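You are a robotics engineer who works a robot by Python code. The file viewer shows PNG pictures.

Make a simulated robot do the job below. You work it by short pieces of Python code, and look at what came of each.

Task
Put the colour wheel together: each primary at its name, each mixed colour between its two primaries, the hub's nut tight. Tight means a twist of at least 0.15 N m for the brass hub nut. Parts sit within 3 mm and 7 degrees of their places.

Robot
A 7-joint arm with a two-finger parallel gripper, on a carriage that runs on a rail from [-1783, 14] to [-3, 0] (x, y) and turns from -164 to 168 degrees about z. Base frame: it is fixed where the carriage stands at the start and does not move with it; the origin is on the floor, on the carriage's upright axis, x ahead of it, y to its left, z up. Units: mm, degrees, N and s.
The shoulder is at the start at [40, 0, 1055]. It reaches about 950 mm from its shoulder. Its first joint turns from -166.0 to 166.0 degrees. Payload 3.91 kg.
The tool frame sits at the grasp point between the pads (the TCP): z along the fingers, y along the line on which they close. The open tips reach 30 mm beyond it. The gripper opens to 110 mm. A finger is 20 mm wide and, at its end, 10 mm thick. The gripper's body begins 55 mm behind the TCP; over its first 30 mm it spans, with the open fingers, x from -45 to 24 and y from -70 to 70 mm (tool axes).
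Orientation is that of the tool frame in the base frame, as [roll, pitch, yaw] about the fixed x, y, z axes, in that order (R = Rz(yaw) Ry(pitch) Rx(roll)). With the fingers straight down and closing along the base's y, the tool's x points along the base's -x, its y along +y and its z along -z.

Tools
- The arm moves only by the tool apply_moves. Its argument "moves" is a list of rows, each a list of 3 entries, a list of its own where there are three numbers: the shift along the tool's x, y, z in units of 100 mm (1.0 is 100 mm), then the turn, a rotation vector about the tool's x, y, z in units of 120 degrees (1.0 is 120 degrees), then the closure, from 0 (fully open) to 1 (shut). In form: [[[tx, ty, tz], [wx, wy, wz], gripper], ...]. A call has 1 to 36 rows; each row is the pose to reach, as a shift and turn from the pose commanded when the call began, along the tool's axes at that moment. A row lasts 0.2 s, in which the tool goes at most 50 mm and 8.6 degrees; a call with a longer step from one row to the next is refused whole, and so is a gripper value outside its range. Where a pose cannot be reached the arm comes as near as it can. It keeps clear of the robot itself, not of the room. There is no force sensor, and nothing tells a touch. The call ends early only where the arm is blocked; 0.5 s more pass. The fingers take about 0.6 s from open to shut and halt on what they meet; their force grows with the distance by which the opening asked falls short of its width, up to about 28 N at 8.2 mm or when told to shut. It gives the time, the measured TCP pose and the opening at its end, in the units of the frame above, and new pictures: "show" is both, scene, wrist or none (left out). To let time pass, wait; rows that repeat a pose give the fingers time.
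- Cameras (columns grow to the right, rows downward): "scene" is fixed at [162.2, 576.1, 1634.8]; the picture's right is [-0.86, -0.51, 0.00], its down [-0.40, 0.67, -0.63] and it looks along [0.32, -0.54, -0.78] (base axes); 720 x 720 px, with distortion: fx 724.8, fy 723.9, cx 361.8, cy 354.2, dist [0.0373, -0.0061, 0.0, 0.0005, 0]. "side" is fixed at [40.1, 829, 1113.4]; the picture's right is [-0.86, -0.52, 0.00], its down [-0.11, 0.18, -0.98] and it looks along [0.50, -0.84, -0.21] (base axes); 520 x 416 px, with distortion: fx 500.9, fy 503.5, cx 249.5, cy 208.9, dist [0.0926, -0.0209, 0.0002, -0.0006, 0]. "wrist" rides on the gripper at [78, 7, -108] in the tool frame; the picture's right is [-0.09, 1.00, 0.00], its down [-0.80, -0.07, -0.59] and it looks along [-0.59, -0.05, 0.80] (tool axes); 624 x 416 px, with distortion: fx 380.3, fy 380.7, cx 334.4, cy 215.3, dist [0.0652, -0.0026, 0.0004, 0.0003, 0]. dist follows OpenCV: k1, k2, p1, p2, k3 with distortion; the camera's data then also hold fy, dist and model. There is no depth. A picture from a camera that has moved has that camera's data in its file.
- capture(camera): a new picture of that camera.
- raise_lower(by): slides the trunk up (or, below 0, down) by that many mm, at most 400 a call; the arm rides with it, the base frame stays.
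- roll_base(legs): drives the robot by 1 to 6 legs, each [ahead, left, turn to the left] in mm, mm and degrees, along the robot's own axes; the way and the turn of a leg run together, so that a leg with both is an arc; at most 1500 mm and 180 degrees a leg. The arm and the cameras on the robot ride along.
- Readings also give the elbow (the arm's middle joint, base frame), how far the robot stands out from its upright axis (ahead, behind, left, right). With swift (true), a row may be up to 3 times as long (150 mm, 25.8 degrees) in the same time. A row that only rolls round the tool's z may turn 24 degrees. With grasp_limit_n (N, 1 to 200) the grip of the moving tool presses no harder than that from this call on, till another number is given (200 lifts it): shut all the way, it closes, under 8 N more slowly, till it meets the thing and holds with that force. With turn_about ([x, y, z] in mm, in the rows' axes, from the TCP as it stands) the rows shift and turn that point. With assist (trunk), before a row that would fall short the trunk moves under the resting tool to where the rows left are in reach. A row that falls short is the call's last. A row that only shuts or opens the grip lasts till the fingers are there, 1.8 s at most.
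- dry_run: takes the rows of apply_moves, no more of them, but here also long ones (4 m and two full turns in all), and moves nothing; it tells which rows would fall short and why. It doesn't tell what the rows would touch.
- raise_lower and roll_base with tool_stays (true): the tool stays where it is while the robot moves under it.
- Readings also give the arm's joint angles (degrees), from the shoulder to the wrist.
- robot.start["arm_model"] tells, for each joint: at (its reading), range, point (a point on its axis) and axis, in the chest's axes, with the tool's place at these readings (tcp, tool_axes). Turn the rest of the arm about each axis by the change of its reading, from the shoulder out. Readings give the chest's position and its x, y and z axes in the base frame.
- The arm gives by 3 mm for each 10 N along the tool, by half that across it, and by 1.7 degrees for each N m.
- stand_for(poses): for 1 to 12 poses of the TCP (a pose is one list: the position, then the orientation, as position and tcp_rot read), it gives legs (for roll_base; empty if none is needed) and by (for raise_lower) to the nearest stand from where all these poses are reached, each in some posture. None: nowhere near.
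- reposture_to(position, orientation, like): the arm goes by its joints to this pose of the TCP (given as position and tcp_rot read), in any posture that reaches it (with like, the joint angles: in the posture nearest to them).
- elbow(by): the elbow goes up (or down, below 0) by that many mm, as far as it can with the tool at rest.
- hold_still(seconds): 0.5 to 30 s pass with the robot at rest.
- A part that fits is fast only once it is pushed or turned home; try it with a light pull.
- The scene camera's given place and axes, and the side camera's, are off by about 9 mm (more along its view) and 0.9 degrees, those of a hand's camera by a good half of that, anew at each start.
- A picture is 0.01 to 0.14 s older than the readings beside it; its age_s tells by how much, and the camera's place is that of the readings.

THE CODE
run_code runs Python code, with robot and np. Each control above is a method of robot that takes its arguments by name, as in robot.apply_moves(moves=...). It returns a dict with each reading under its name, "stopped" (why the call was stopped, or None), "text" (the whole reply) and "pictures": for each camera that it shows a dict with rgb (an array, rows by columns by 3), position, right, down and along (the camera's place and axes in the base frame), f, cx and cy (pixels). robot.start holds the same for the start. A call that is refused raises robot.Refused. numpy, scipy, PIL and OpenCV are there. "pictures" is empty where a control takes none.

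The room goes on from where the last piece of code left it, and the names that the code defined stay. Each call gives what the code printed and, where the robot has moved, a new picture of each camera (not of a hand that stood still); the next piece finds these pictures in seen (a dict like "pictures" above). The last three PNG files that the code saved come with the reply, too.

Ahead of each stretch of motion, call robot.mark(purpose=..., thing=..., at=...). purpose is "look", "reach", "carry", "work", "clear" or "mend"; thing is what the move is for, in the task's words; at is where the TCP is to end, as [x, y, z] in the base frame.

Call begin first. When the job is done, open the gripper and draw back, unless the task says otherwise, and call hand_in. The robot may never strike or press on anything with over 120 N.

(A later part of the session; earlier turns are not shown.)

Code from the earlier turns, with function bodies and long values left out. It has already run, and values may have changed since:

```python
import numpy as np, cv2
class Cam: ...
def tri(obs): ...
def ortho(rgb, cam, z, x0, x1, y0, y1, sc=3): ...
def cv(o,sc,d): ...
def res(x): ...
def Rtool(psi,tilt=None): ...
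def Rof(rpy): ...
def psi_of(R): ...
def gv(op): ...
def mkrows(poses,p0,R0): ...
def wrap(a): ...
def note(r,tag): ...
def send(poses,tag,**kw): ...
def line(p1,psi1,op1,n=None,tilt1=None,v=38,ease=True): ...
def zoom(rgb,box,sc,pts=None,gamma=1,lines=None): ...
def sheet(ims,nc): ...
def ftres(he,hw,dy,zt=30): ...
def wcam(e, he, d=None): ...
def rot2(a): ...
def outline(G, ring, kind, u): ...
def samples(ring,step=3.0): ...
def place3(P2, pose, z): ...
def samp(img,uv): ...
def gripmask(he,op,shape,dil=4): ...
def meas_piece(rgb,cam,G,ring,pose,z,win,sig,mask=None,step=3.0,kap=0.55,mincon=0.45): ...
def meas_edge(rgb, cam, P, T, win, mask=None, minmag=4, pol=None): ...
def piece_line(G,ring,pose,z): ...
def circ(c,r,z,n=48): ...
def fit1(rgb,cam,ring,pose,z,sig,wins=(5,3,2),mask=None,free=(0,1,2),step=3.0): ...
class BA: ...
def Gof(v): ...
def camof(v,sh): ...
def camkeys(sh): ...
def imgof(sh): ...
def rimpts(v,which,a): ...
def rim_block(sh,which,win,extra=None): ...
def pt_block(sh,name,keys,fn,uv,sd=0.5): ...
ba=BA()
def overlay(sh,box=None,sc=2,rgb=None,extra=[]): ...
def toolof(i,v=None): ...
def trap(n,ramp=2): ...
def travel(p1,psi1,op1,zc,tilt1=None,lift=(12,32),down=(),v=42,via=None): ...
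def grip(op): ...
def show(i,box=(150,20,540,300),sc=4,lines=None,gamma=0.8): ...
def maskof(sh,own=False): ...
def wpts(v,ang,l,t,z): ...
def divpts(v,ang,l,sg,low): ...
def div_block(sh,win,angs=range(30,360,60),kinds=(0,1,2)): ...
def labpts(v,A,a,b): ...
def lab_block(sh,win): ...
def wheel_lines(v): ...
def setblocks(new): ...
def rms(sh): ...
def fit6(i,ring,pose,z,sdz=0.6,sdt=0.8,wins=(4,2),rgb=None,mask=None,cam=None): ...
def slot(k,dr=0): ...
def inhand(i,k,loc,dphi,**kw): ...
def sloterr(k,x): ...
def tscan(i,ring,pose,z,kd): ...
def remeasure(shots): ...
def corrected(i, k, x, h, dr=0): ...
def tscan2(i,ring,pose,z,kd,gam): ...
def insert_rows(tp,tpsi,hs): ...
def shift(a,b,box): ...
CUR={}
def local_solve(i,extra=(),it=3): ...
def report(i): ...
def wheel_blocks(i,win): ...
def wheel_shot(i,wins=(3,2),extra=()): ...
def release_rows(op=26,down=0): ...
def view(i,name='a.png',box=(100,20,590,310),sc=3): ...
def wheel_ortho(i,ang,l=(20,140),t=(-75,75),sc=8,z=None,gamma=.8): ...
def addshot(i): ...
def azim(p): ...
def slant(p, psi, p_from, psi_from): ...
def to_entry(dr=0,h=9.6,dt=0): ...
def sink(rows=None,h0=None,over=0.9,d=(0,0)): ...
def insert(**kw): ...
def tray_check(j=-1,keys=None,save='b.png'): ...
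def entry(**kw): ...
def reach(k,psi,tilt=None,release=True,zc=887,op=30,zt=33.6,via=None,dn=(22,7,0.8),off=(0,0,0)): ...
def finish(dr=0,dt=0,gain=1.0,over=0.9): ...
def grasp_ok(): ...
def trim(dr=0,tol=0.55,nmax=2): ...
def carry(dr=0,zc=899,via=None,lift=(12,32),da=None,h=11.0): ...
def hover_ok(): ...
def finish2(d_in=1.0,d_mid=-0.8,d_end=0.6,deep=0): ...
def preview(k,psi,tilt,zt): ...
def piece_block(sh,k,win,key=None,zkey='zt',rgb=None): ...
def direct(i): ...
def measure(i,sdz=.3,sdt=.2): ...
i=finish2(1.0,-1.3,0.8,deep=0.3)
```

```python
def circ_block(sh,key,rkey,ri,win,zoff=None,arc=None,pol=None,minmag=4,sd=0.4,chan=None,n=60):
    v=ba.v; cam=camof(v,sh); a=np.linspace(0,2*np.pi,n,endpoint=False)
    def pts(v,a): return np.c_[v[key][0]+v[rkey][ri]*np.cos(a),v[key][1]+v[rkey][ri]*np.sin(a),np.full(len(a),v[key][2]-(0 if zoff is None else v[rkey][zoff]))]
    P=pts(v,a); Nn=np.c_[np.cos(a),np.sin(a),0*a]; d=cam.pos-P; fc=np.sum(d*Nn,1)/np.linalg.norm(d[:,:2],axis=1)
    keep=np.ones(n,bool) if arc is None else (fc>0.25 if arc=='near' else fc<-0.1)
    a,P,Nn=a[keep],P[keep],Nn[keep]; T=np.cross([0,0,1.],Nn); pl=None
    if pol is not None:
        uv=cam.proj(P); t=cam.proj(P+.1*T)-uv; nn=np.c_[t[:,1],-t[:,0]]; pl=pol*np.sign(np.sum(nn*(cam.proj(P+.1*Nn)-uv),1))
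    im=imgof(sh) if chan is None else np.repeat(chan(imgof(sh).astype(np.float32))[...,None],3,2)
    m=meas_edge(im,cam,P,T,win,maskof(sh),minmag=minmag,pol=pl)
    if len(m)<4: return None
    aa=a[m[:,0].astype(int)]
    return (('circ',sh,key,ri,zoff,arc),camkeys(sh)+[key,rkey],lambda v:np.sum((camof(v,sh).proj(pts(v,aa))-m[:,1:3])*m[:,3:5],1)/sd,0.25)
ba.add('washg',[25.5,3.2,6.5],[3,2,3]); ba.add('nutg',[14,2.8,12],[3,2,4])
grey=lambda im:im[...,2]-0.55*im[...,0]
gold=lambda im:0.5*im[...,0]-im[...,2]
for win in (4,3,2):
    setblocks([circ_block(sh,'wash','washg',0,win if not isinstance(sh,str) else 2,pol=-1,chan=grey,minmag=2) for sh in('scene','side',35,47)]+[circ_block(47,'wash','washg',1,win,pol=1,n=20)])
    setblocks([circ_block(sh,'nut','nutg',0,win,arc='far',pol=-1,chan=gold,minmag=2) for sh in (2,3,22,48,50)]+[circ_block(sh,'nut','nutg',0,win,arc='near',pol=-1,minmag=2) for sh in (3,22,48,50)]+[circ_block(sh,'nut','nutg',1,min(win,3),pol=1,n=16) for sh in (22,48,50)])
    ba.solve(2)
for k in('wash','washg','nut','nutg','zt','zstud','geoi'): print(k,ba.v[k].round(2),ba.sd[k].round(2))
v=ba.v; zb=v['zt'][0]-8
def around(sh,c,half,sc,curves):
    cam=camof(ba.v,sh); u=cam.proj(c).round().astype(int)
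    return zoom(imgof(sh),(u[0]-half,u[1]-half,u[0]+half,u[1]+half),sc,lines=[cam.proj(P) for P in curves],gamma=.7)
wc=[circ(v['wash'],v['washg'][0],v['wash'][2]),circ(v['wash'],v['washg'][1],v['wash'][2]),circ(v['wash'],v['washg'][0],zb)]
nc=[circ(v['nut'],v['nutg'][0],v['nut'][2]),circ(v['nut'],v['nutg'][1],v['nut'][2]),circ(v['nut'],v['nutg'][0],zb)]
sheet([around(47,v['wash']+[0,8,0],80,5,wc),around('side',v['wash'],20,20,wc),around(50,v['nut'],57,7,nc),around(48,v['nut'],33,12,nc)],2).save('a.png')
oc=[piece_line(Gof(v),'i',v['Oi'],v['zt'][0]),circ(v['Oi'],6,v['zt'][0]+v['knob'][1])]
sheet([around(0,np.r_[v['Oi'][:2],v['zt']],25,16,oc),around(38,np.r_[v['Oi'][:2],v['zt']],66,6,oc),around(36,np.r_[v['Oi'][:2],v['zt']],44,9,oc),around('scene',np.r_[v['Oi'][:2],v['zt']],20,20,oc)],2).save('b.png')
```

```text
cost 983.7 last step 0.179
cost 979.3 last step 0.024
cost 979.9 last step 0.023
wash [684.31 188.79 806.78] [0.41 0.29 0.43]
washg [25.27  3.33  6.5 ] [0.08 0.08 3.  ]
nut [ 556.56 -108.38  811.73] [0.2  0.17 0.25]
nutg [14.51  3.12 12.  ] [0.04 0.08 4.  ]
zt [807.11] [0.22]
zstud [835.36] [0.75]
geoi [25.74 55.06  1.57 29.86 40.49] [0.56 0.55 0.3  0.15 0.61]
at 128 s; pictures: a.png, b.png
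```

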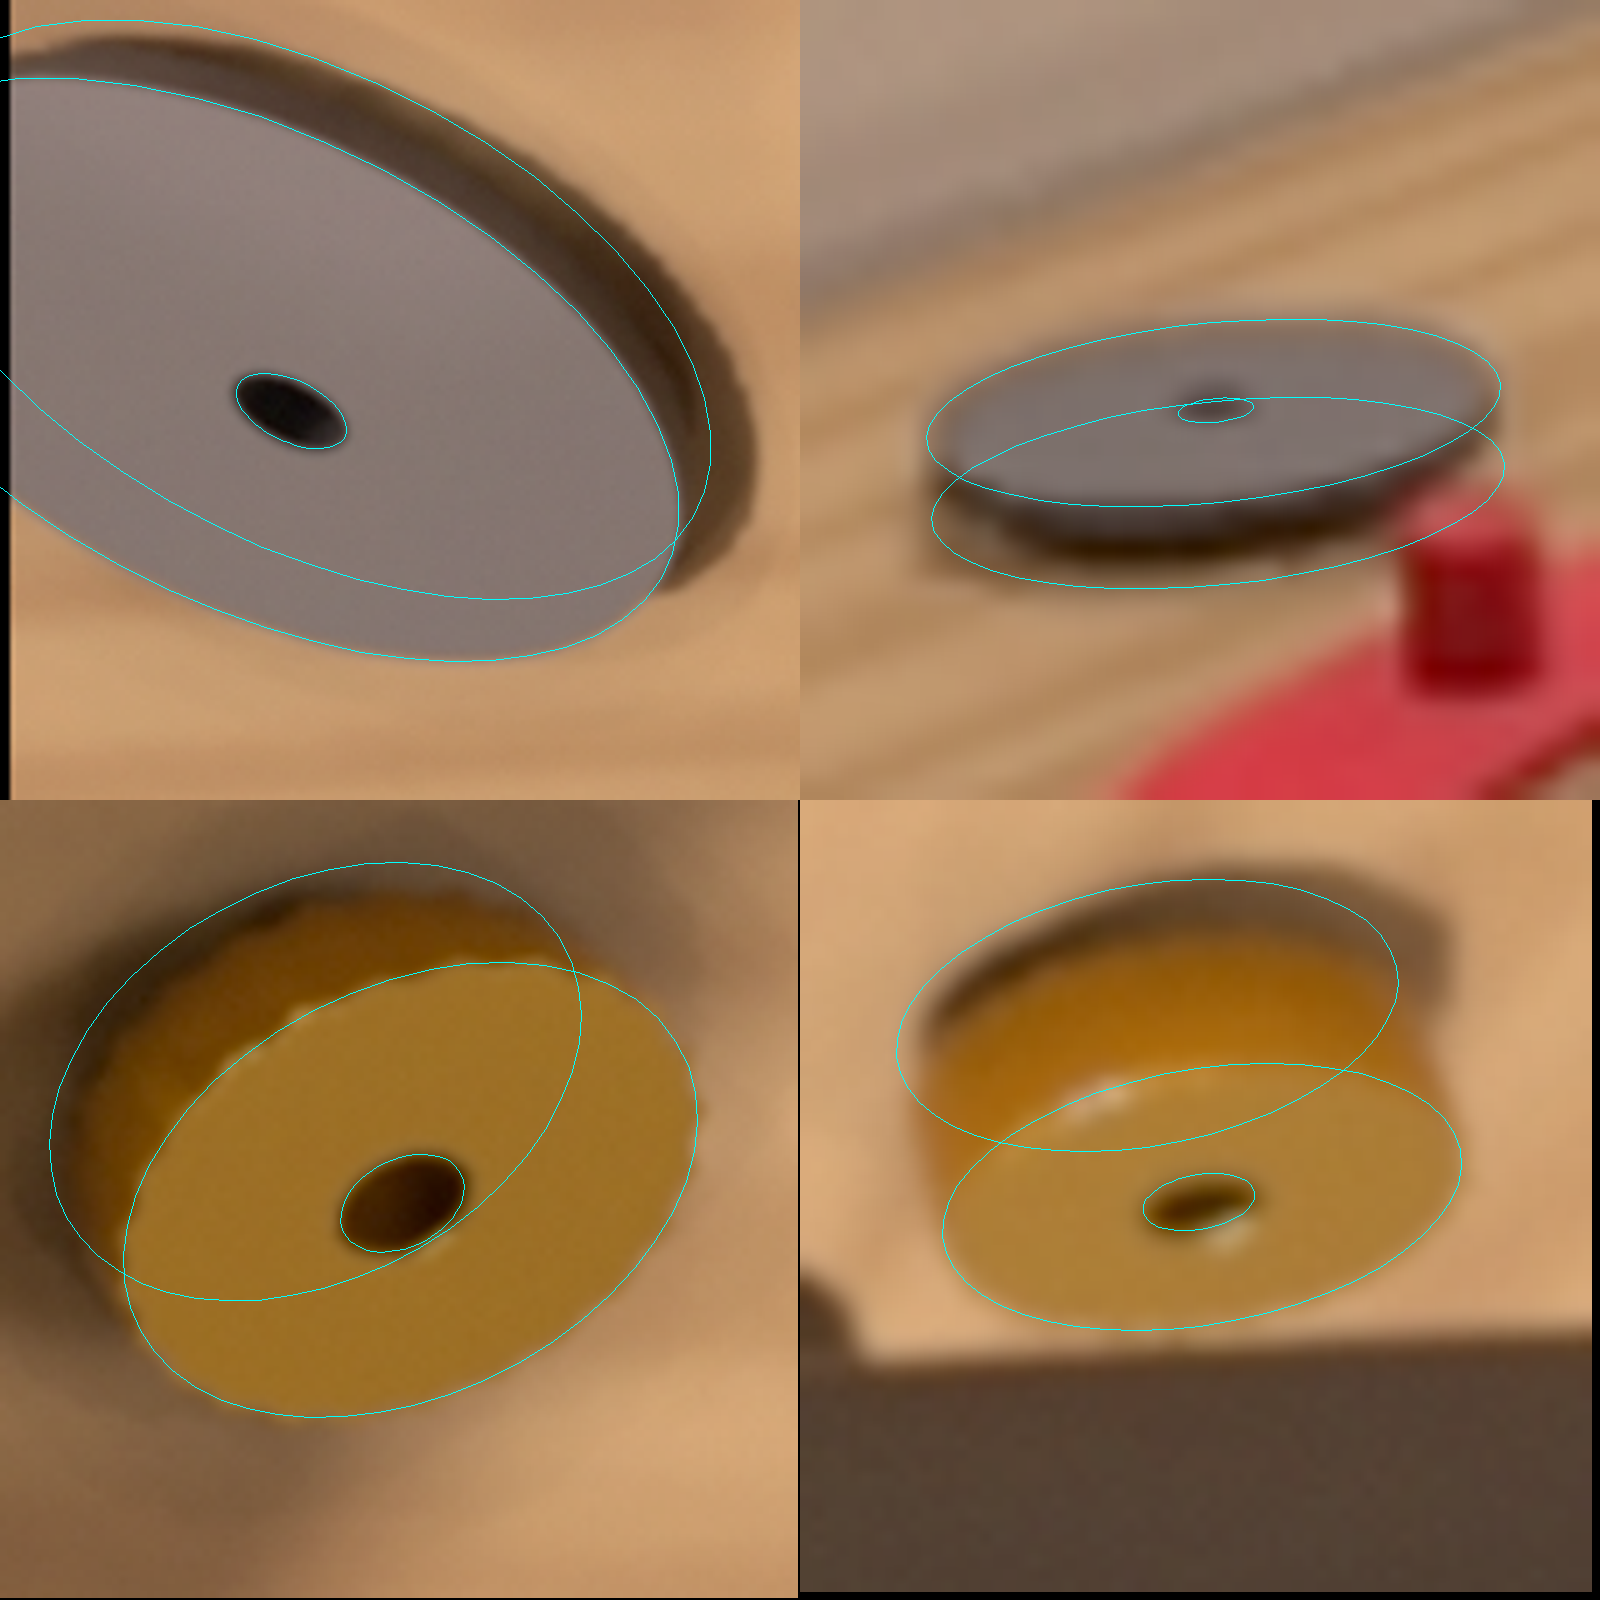

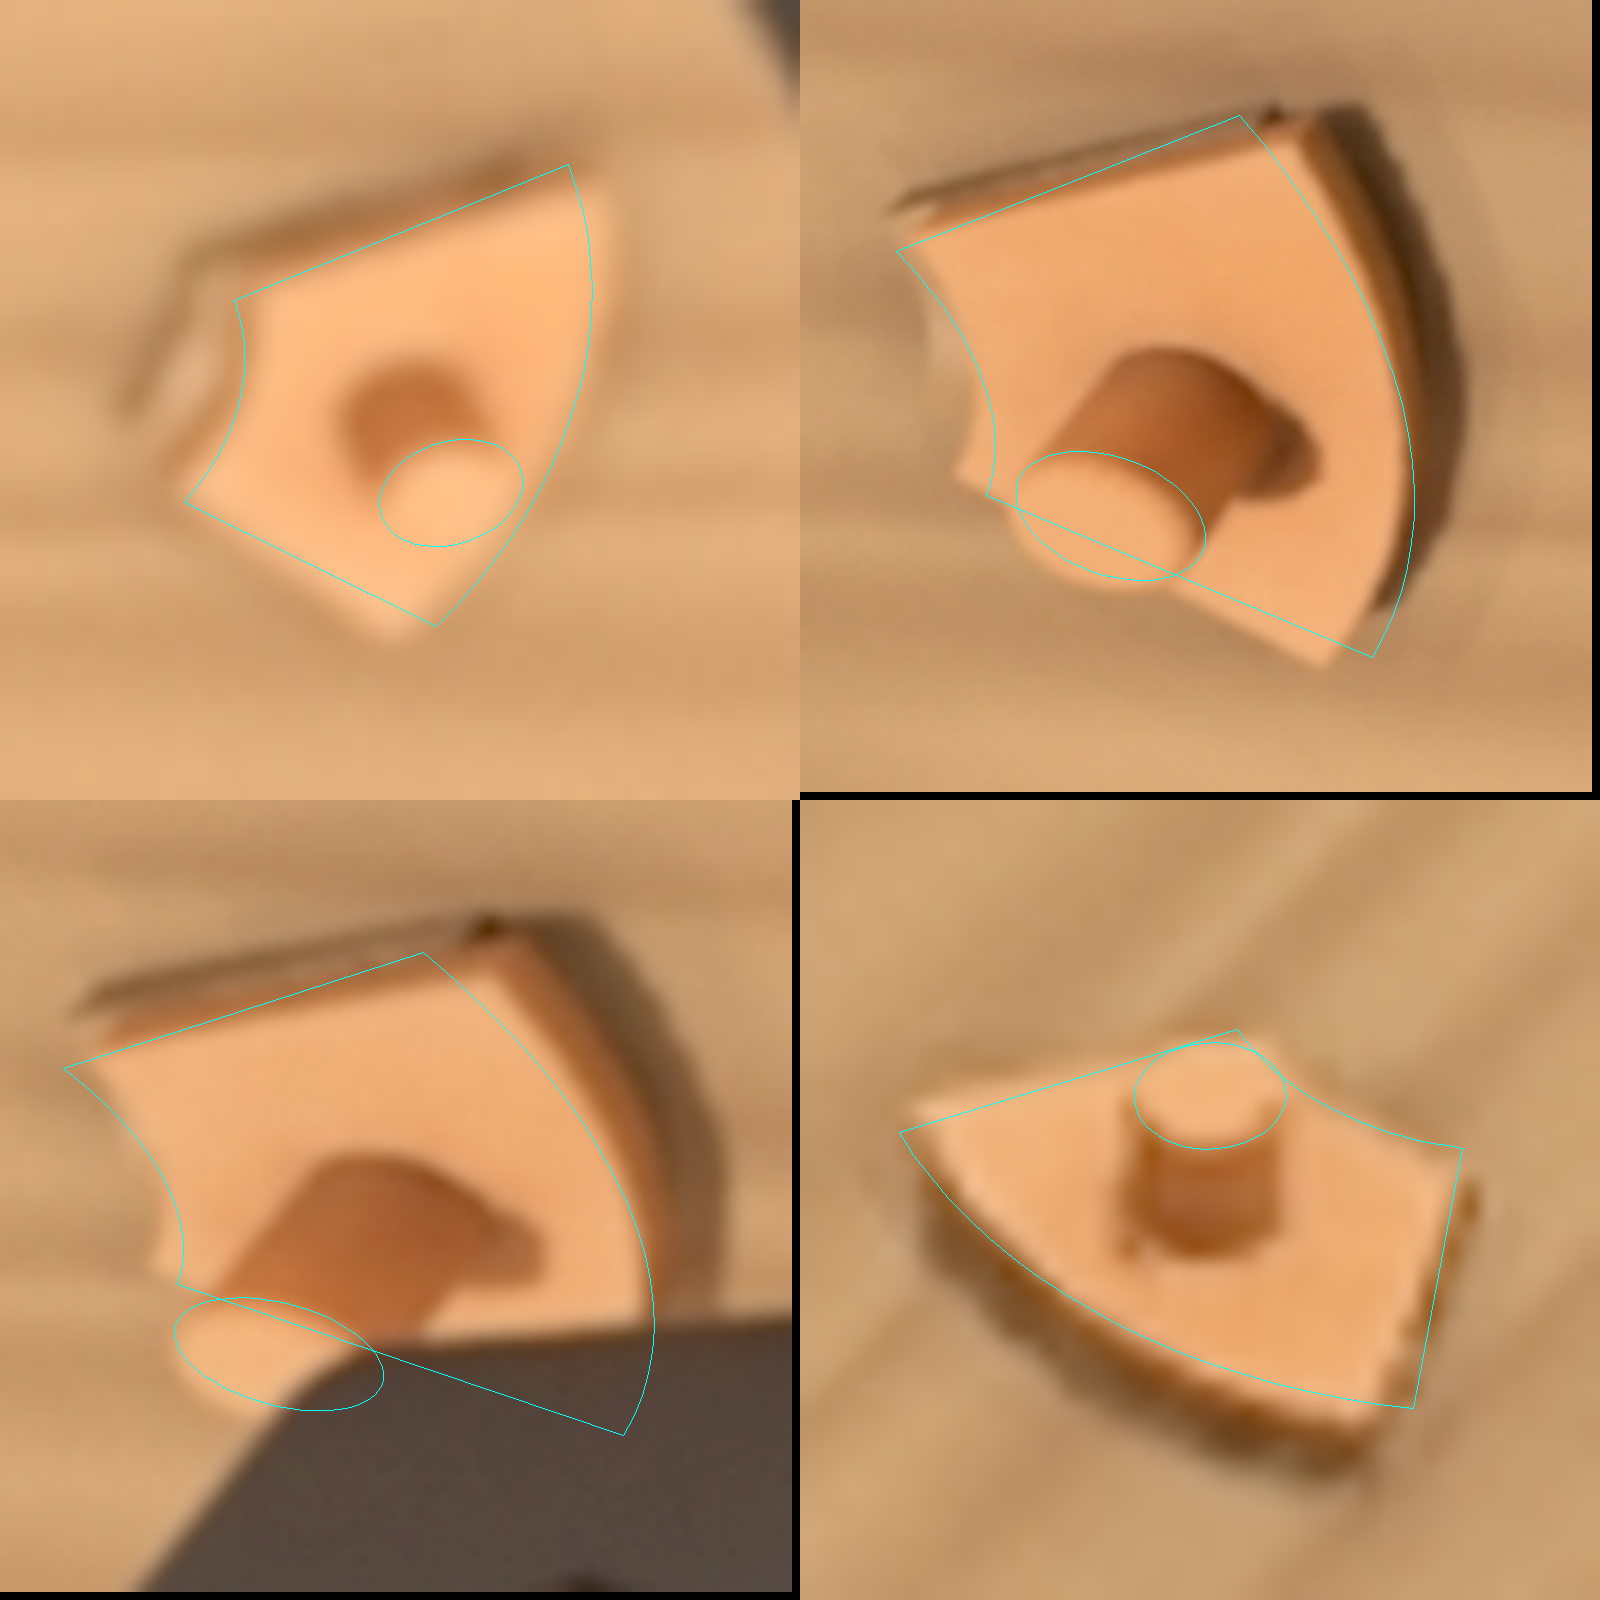

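```python
def bright_block(sh,k,win):
    v=ba.v; cam=camof(v,sh); G=Gof(v); kind,u=samples(k[1],2.0); P2,N2=outline(G,k[1],kind,u); z=v['zt'][0]
    P=place3(P2,v[k],z); Nw=place3(P2+N2,v[k],z)-P; T=np.cross([0,0,1.],Nw)
    uv=cam.proj(P); t=cam.proj(P+.1*T)-uv; nn=np.c_[t[:,1],-t[:,0]]; pl=-np.sign(np.sum(nn*(cam.proj(P+.1*Nw)-uv),1))
    kn=cam.proj(np.array([[v[k][0],v[k][1],z+h] for h in np.linspace(0,13,6)])); kpx=cam.K[0]*6.5/((np.r_[v[k][:2],z+13]-cam.pos)@cam.R[:,2])
    mask=maskof(sh).astype(np.uint8)
    for q in kn: cv2.circle(mask,tuple(int(a) for a in q.round()),int(kpx+3),1,-1)
    m=meas_edge(np.repeat(imgof(sh)[...,:1],3,2),cam,P,T,win,mask>0,minmag=5,pol=pl)
    if len(m)<6: return None
    j=m[:,0].astype(int)
    return (('bright',sh,k),camkeys(sh)+[k,'zt','geo'+k[1]],lambda v:np.sum((camof(v,sh).proj(place3(outline(Gof(v),k[1],kind[j],u[j])[0],v[k],v['zt'][0]))-m[:,1:3])*m[:,3:5],1)/0.4,0.25)
ba.v['Oi'][2]-=7
for win in (4,2.5,2):
    setblocks([bright_block(sh,'Oi',win) for sh in (0,1,36,38)]); allb=ba.blocks; ba.blocks=[b for b in allb if 'Oi' in b[1]]
    ba.solve(3,fixed=[k for k in ba.v if k!='Oi'],verbose=False); ba.blocks=allb
ba.solve(2); v=ba.v; print(v['Oi'],v['geoi'].round(2))
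oc=[piece_line(Gof(v),'i',v['Oi'],v['zt'][0]),circ(v['Oi'],6,v['zt'][0]+v['knob'][1])]
around(38,np.r_[v['Oi'][:2],v['zt']],66,6,oc).save('c.png')
i=reach('Bi',95,zt=33.3); grasp_ok(); view(i,'a.png')
```

```text
cost 988.9 last step 0.031
[ 643.49435137 -106.44121123   77.25320572] [25.68 55.03  1.54 29.88 40.41]
[56] grasp Bi t=131.8 p=[609.6  82.1 840.3] psi=95.0 op=29.6 err=[-0.7  1.7 -0.1] dR=[-0.1  -0.01 -0.  ] j=[11.1, 42.2, 28.7, 88.8, -23.4, 55.1, -70.1] chestz=964.7 stopped=None
[("p('Bi',)", 16, 1.2), ("r('in',)", 7, 0.7), ("r('out',)", 7, 2.6), ('d()', 11, 0.4), ('l()', 42, 0.4)]
tool - commanded [-0.44  1.13 -0.55] [-0.16 -0.04  0.08]
knob in tool [ 1.09 -0.33 32.75] phi -91.02
at 132 s; pictures: scene, wrist, side, c.png, a.png
```

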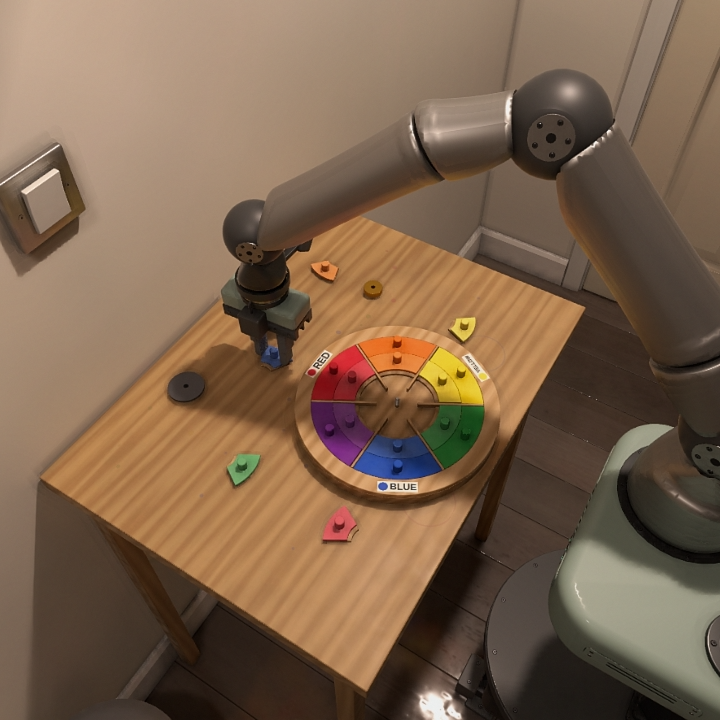

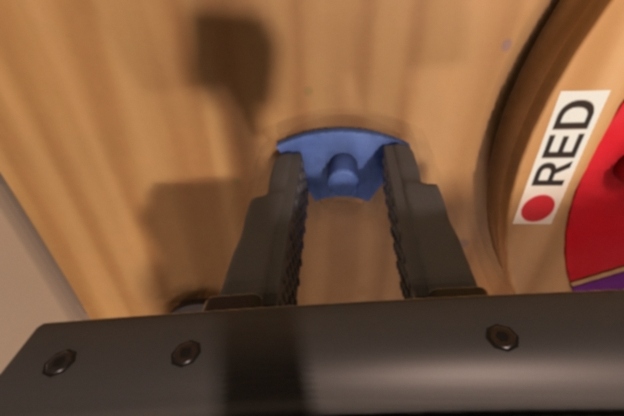

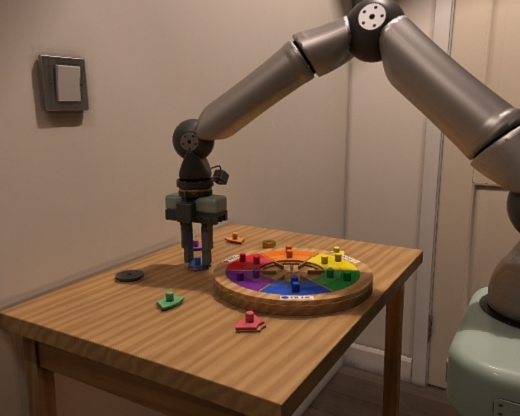

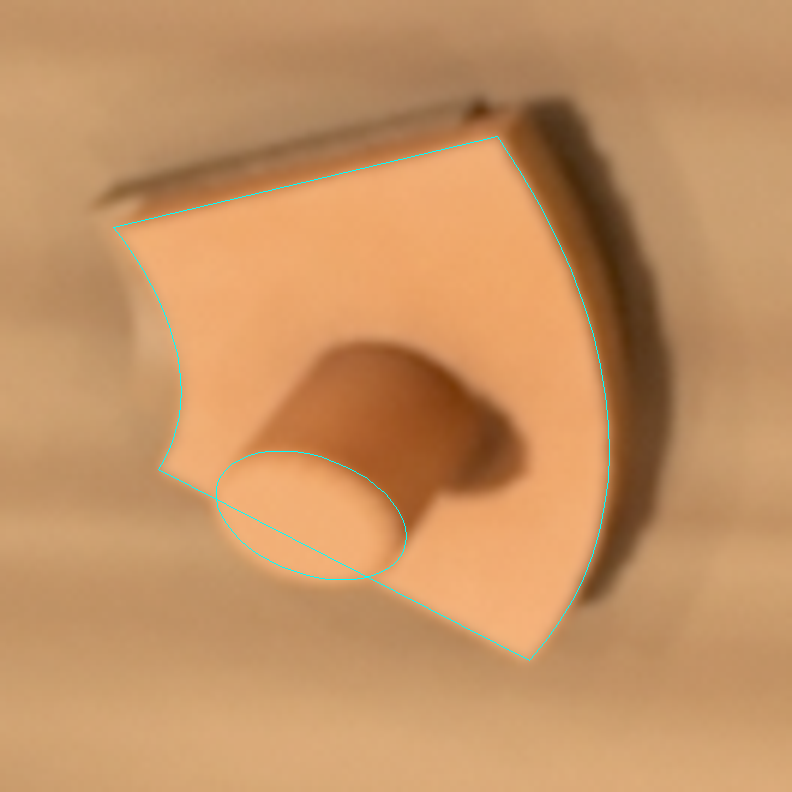

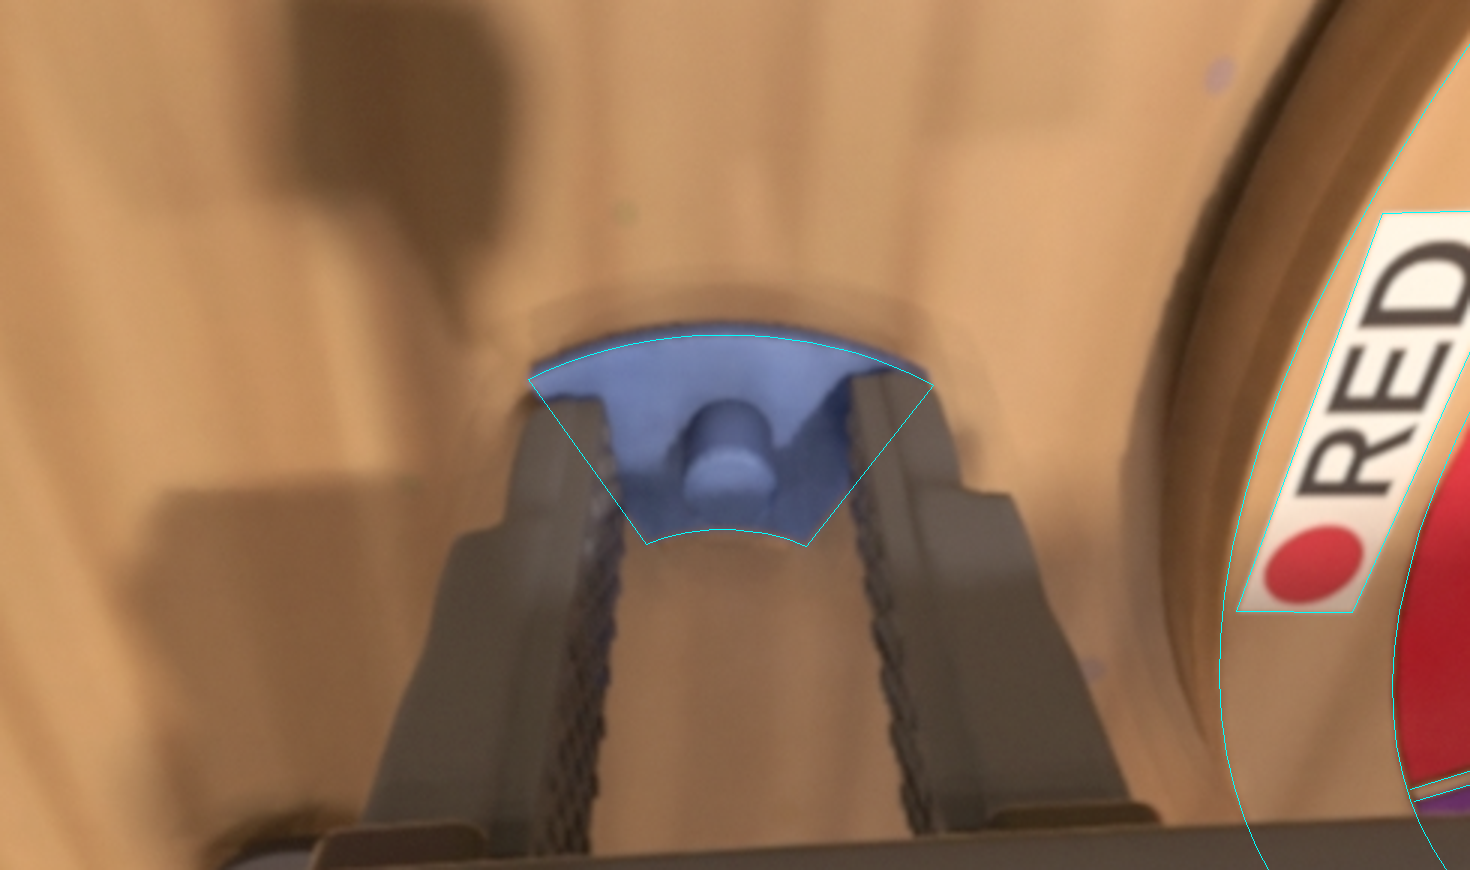

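```python
i=carry(dr=2.1); view(i,'b.png')
```

```text
[57] mouth Bi t=137.5 p=[391.1 107.  869.7] psi=-54.6 op=10.5 err=[-1.4 -0.7  0.3] dR=[-0.08 -0.06 -0.2 ] j=[-10.7, 11.3, 6.9, 129.7, -2.3, 39.0, 73.8] chestz=965.2 stopped=None
[("r('in',)", 64, 1.7), ("r('out',)", 32, 1.7), ('d()', 200, 0.7), ('l()', 19, 0.8)]
tool - commanded [-1.19 -0.05  0.16] [-0.11 -0.18 -0.16]
fit: in hand [ 1.01  0.18 32.75] dphi -0.05 sd 0.3 [19, 0, 4, 4] | slot error [ 2.37  0.64 -0.29 11.86]
direct: slot error [ 2.44  0.83 -0.24 11.86]
at 138 s; pictures: scene, wrist, side, b.png
```

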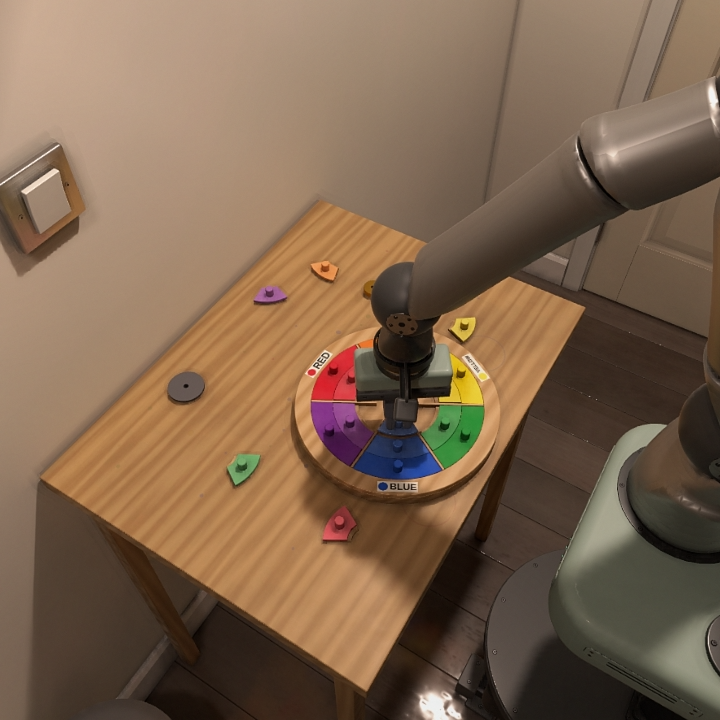

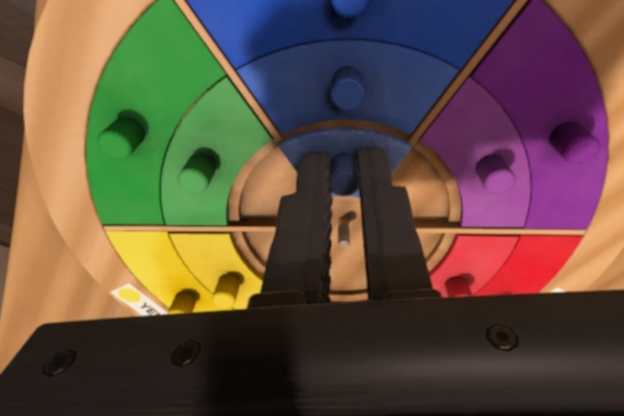

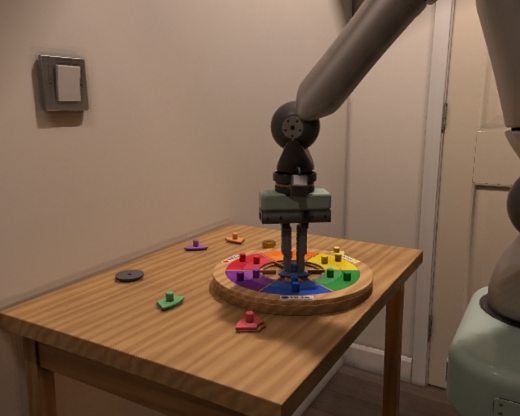

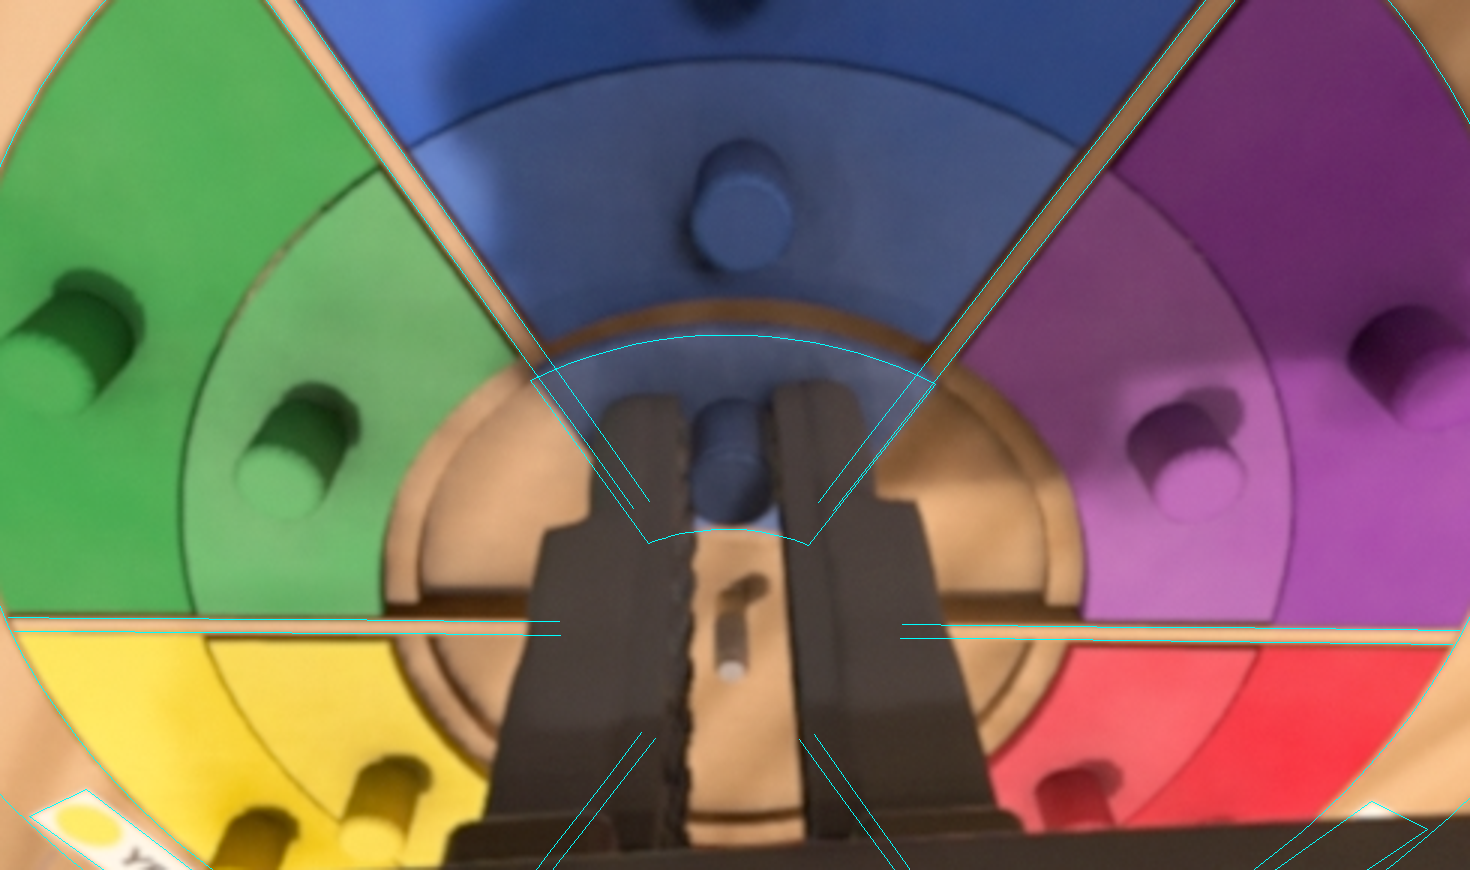

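```python
CUR['x']=(CUR['x']+CUR['xfit'])/2
i=finish2(2.2,0.9,1.9,deep=0.2); show(i,(150,20,540,260),4).save('a.png')
```

```text
first step [ 0.75  0.18 -2.26] 0.27
[58] in Bi t=138.8 p=[392.2 108.1 857.7] psi=-54.2 op=10.5 err=[-1.1  0.5  0.7] dR=[-0.22 -0.04 -0.07] j=[-10.9, 13.0, 6.8, 129.8, -2.8, 37.3, 73.8] chestz=965.3 stopped=None
[("r('in',)", 55, 2.0), ("r('out',)", 15, 1.6), ('d()', 202, 0.7), ('l()', 11, 0.9)]
tool - commanded [-0.06 -0.25  1.24] [-0.15 -0.14  0.  ]
fit: in hand [ 1.44  0.13 32.75] dphi -0.17 sd 0.06 [0, 0, 5, 4] | slot error [ 1.55 -0.85 -0.01  0.48]
direct: slot error [ 1.16 -0.85  0.16  0.48]
at 139 s; pictures: scene, wrist, side, a.png
```

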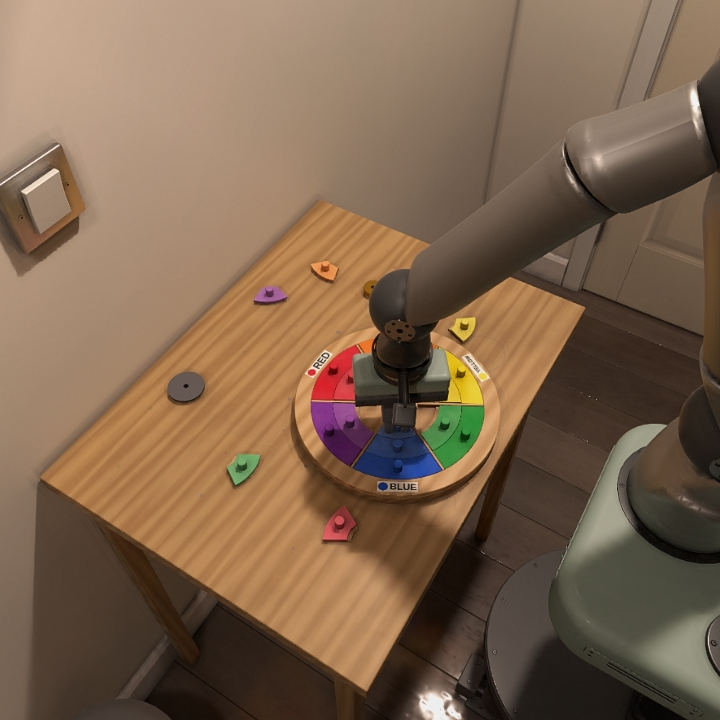

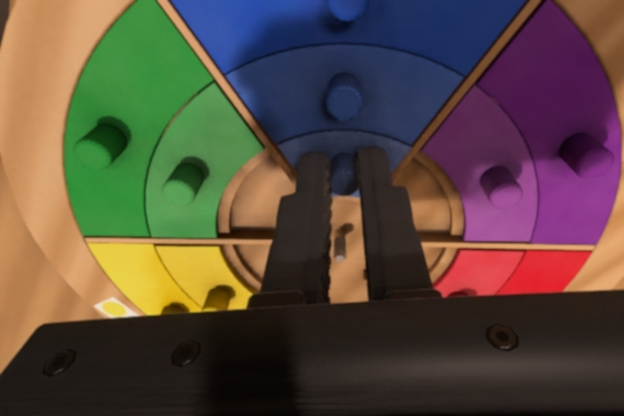

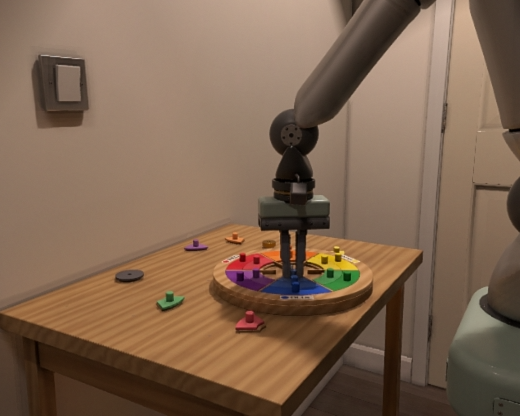

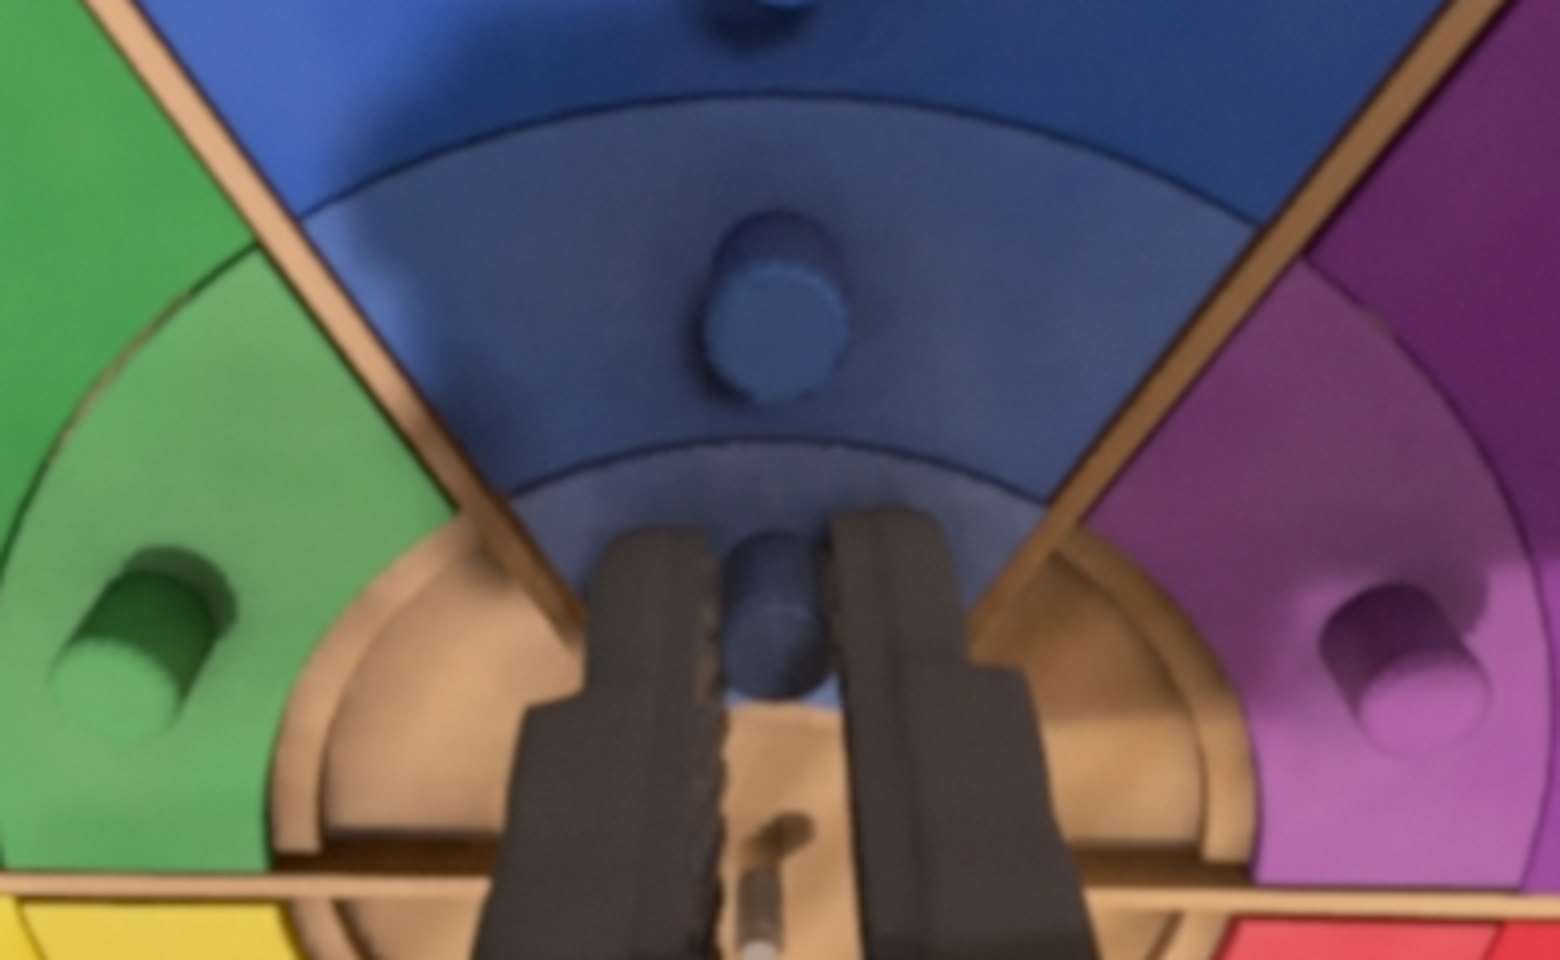

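```python
HAND=np.array([[x_,y_,z_] for x_,y_ in [(-45,-22),(-45,22),(24,-70),(24,70),(-26,-70),(-26,70)] for z_ in(-55,-110)]+[[110,y_,z_] for y_ in(-15,30) for z_ in(-95,-150)]+[[48*np.cos(a),48*np.sin(a),z_] for a in np.arange(0,6.28,.5) for z_ in(-120,-205,-255)],float)
preview('Pi',-16,None,33.3)
i=reach('Pi',-16,zt=33.3); grasp_ok(); view(i,'a.png')
i=carry(dr=2.1); view(i,'b.png')
```

```text
14 max x of the hand [465. 477. 500. 535. 568. 602. 635. 668. 701. 725. 737. 737. 737. 737.] top 1141.9077759157426 every row is in reach
[59] grasp Pi t=142.5 p=[687.2 -15.4 838.4] psi=-15.9 op=29.7 err=[-0.2  0.1 -2. ] dR=[0.03 0.1  0.1 ] j=[7.0, 49.7, 10.2, 69.1, -8.8, 62.0, 19.6] chestz=964.9 stopped=None
[("p('Pi',)", 12, 0.5)]
tool - commanded [-0.12  0.01 -1.36] [0.03 0.02 0.15]
knob in tool [-0.12  0.07 31.94] phi 129.15
[60] mouth Pi t=146.5 p=[434.7 109.7 867.8] psi=-85.5 op=10.7 err=[ 0.4  1.3 -0.8] dR=[-0.21  0.18  0.06] j=[-17.0, 16.4, -1.6, 122.2, 0.4, 41.6, 100.7] chestz=964.9 stopped=None
[("r('in',)", 50, 1.1), ("r('out',)", 21, 1.3), ('d()', 215, 0.9), ('l()', 42, 0.4)]
tool - commanded [ 0.07  0.57 -0.78] [-0.28  0.15  0.05]
fit: in hand [-0.75  0.15 31.94] dphi -0.38 sd 0.26 [10, 0, 4, 1] | slot error [ 2.12 -0.43 -0.48 10.92]
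direct: slot error [ 2.55  0.05 -0.09 10.92]
at 147 s; pictures: scene, wrist, side, a.png, b.png
```

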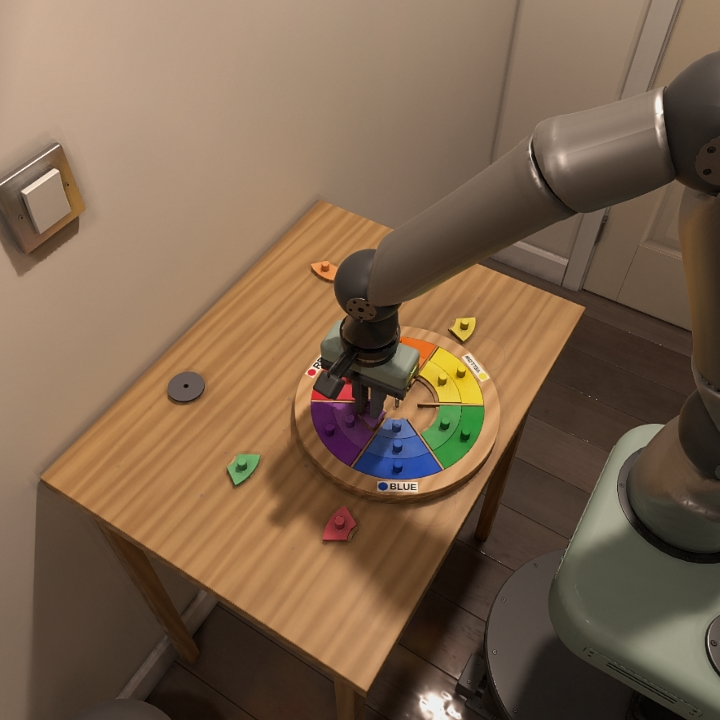

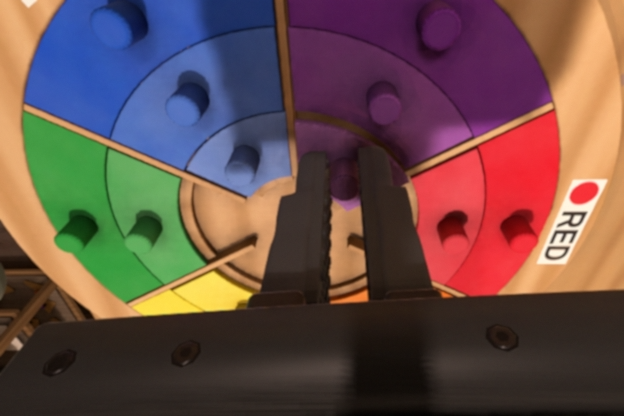

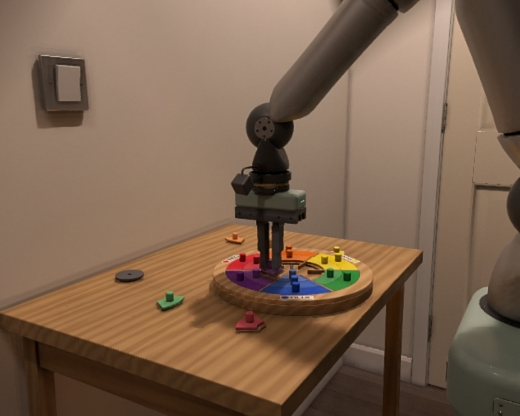

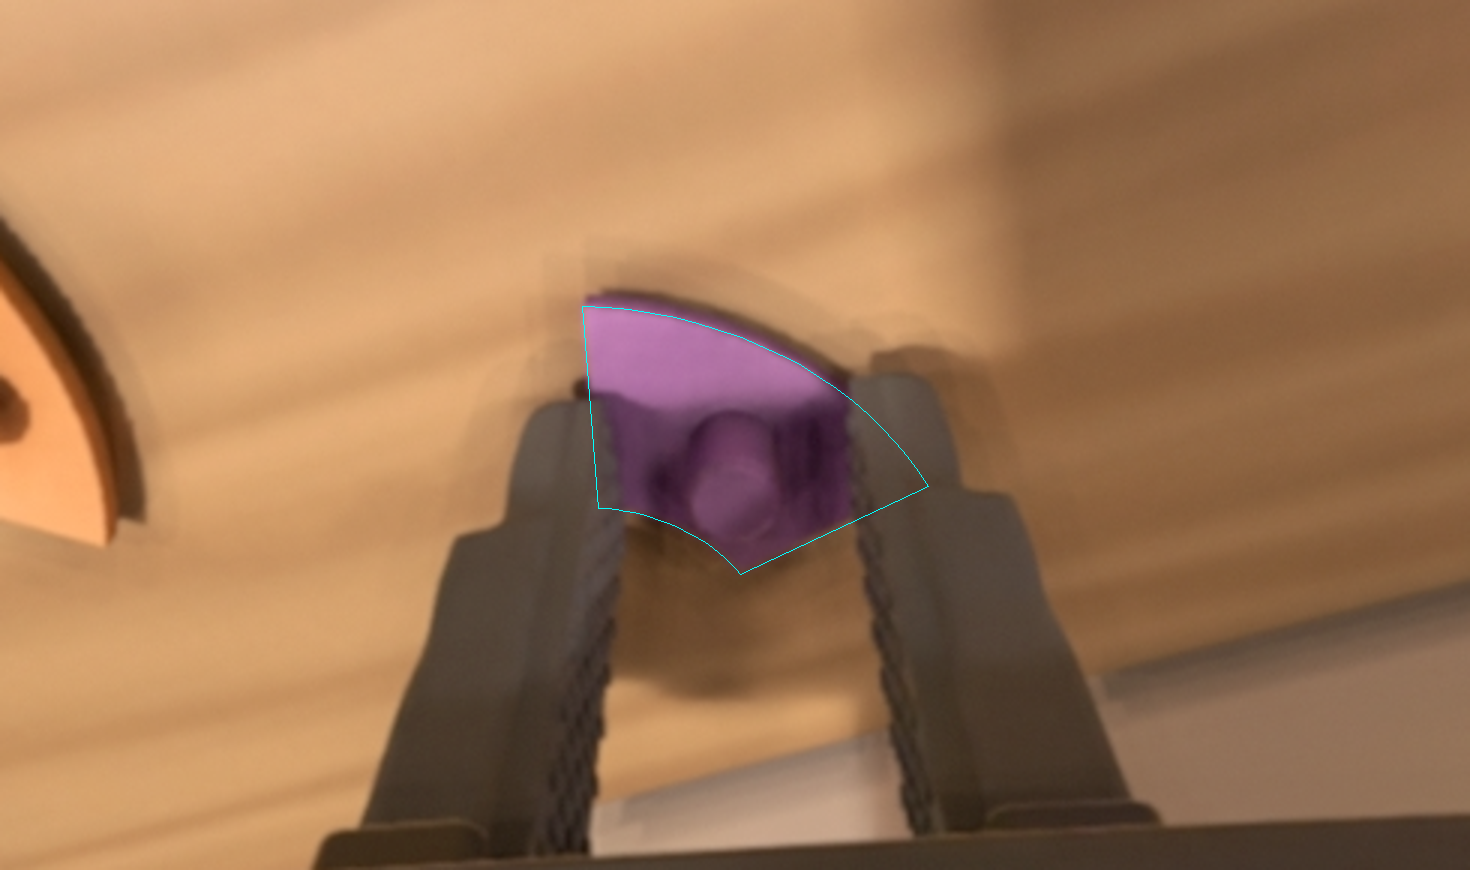

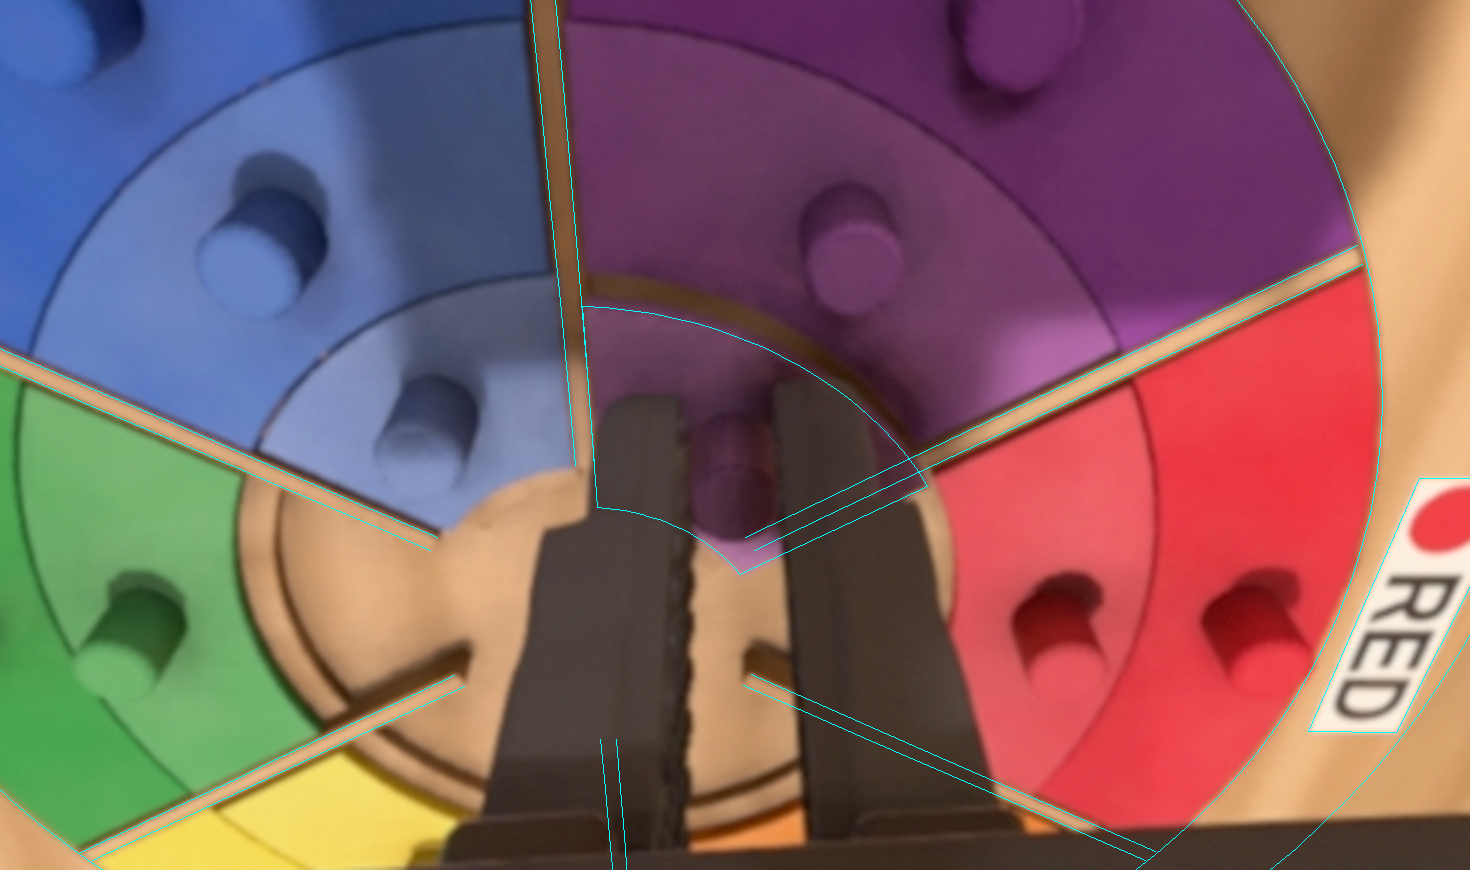

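```python
CUR['x']=(CUR['x']+CUR['xfit'])/2
i=finish2(2.2,0.3,2.1,deep=0.1); show(i,(150,20,540,260),4).save('a.png')
```

```text
first step [-0.24 -0.02 -1.32] 0.29
[61] in Pi t=147.9 p=[433.9 107.8 857. ] psi=-85.5 op=10.7 err=[-0.1 -0.5 -0.2] dR=[-0.32  0.18 -0.22] j=[-17.0, 17.5, -1.6, 122.8, 0.4, 40.0, 100.7] chestz=964.9 stopped=None
[("r('in',)", 41, 1.3), ("r('out',)", 8, 1.3), ('d()', 198, 0.8), ('l()', 40, 0.4)]
tool - commanded [-0.44 -0.27  0.12] [-0.32  0.18 -0.28]
no fit
direct: slot error [ 1.09  0.02 -0.34  0.4 ]
at 148 s; pictures: scene, wrist, side, a.png
```

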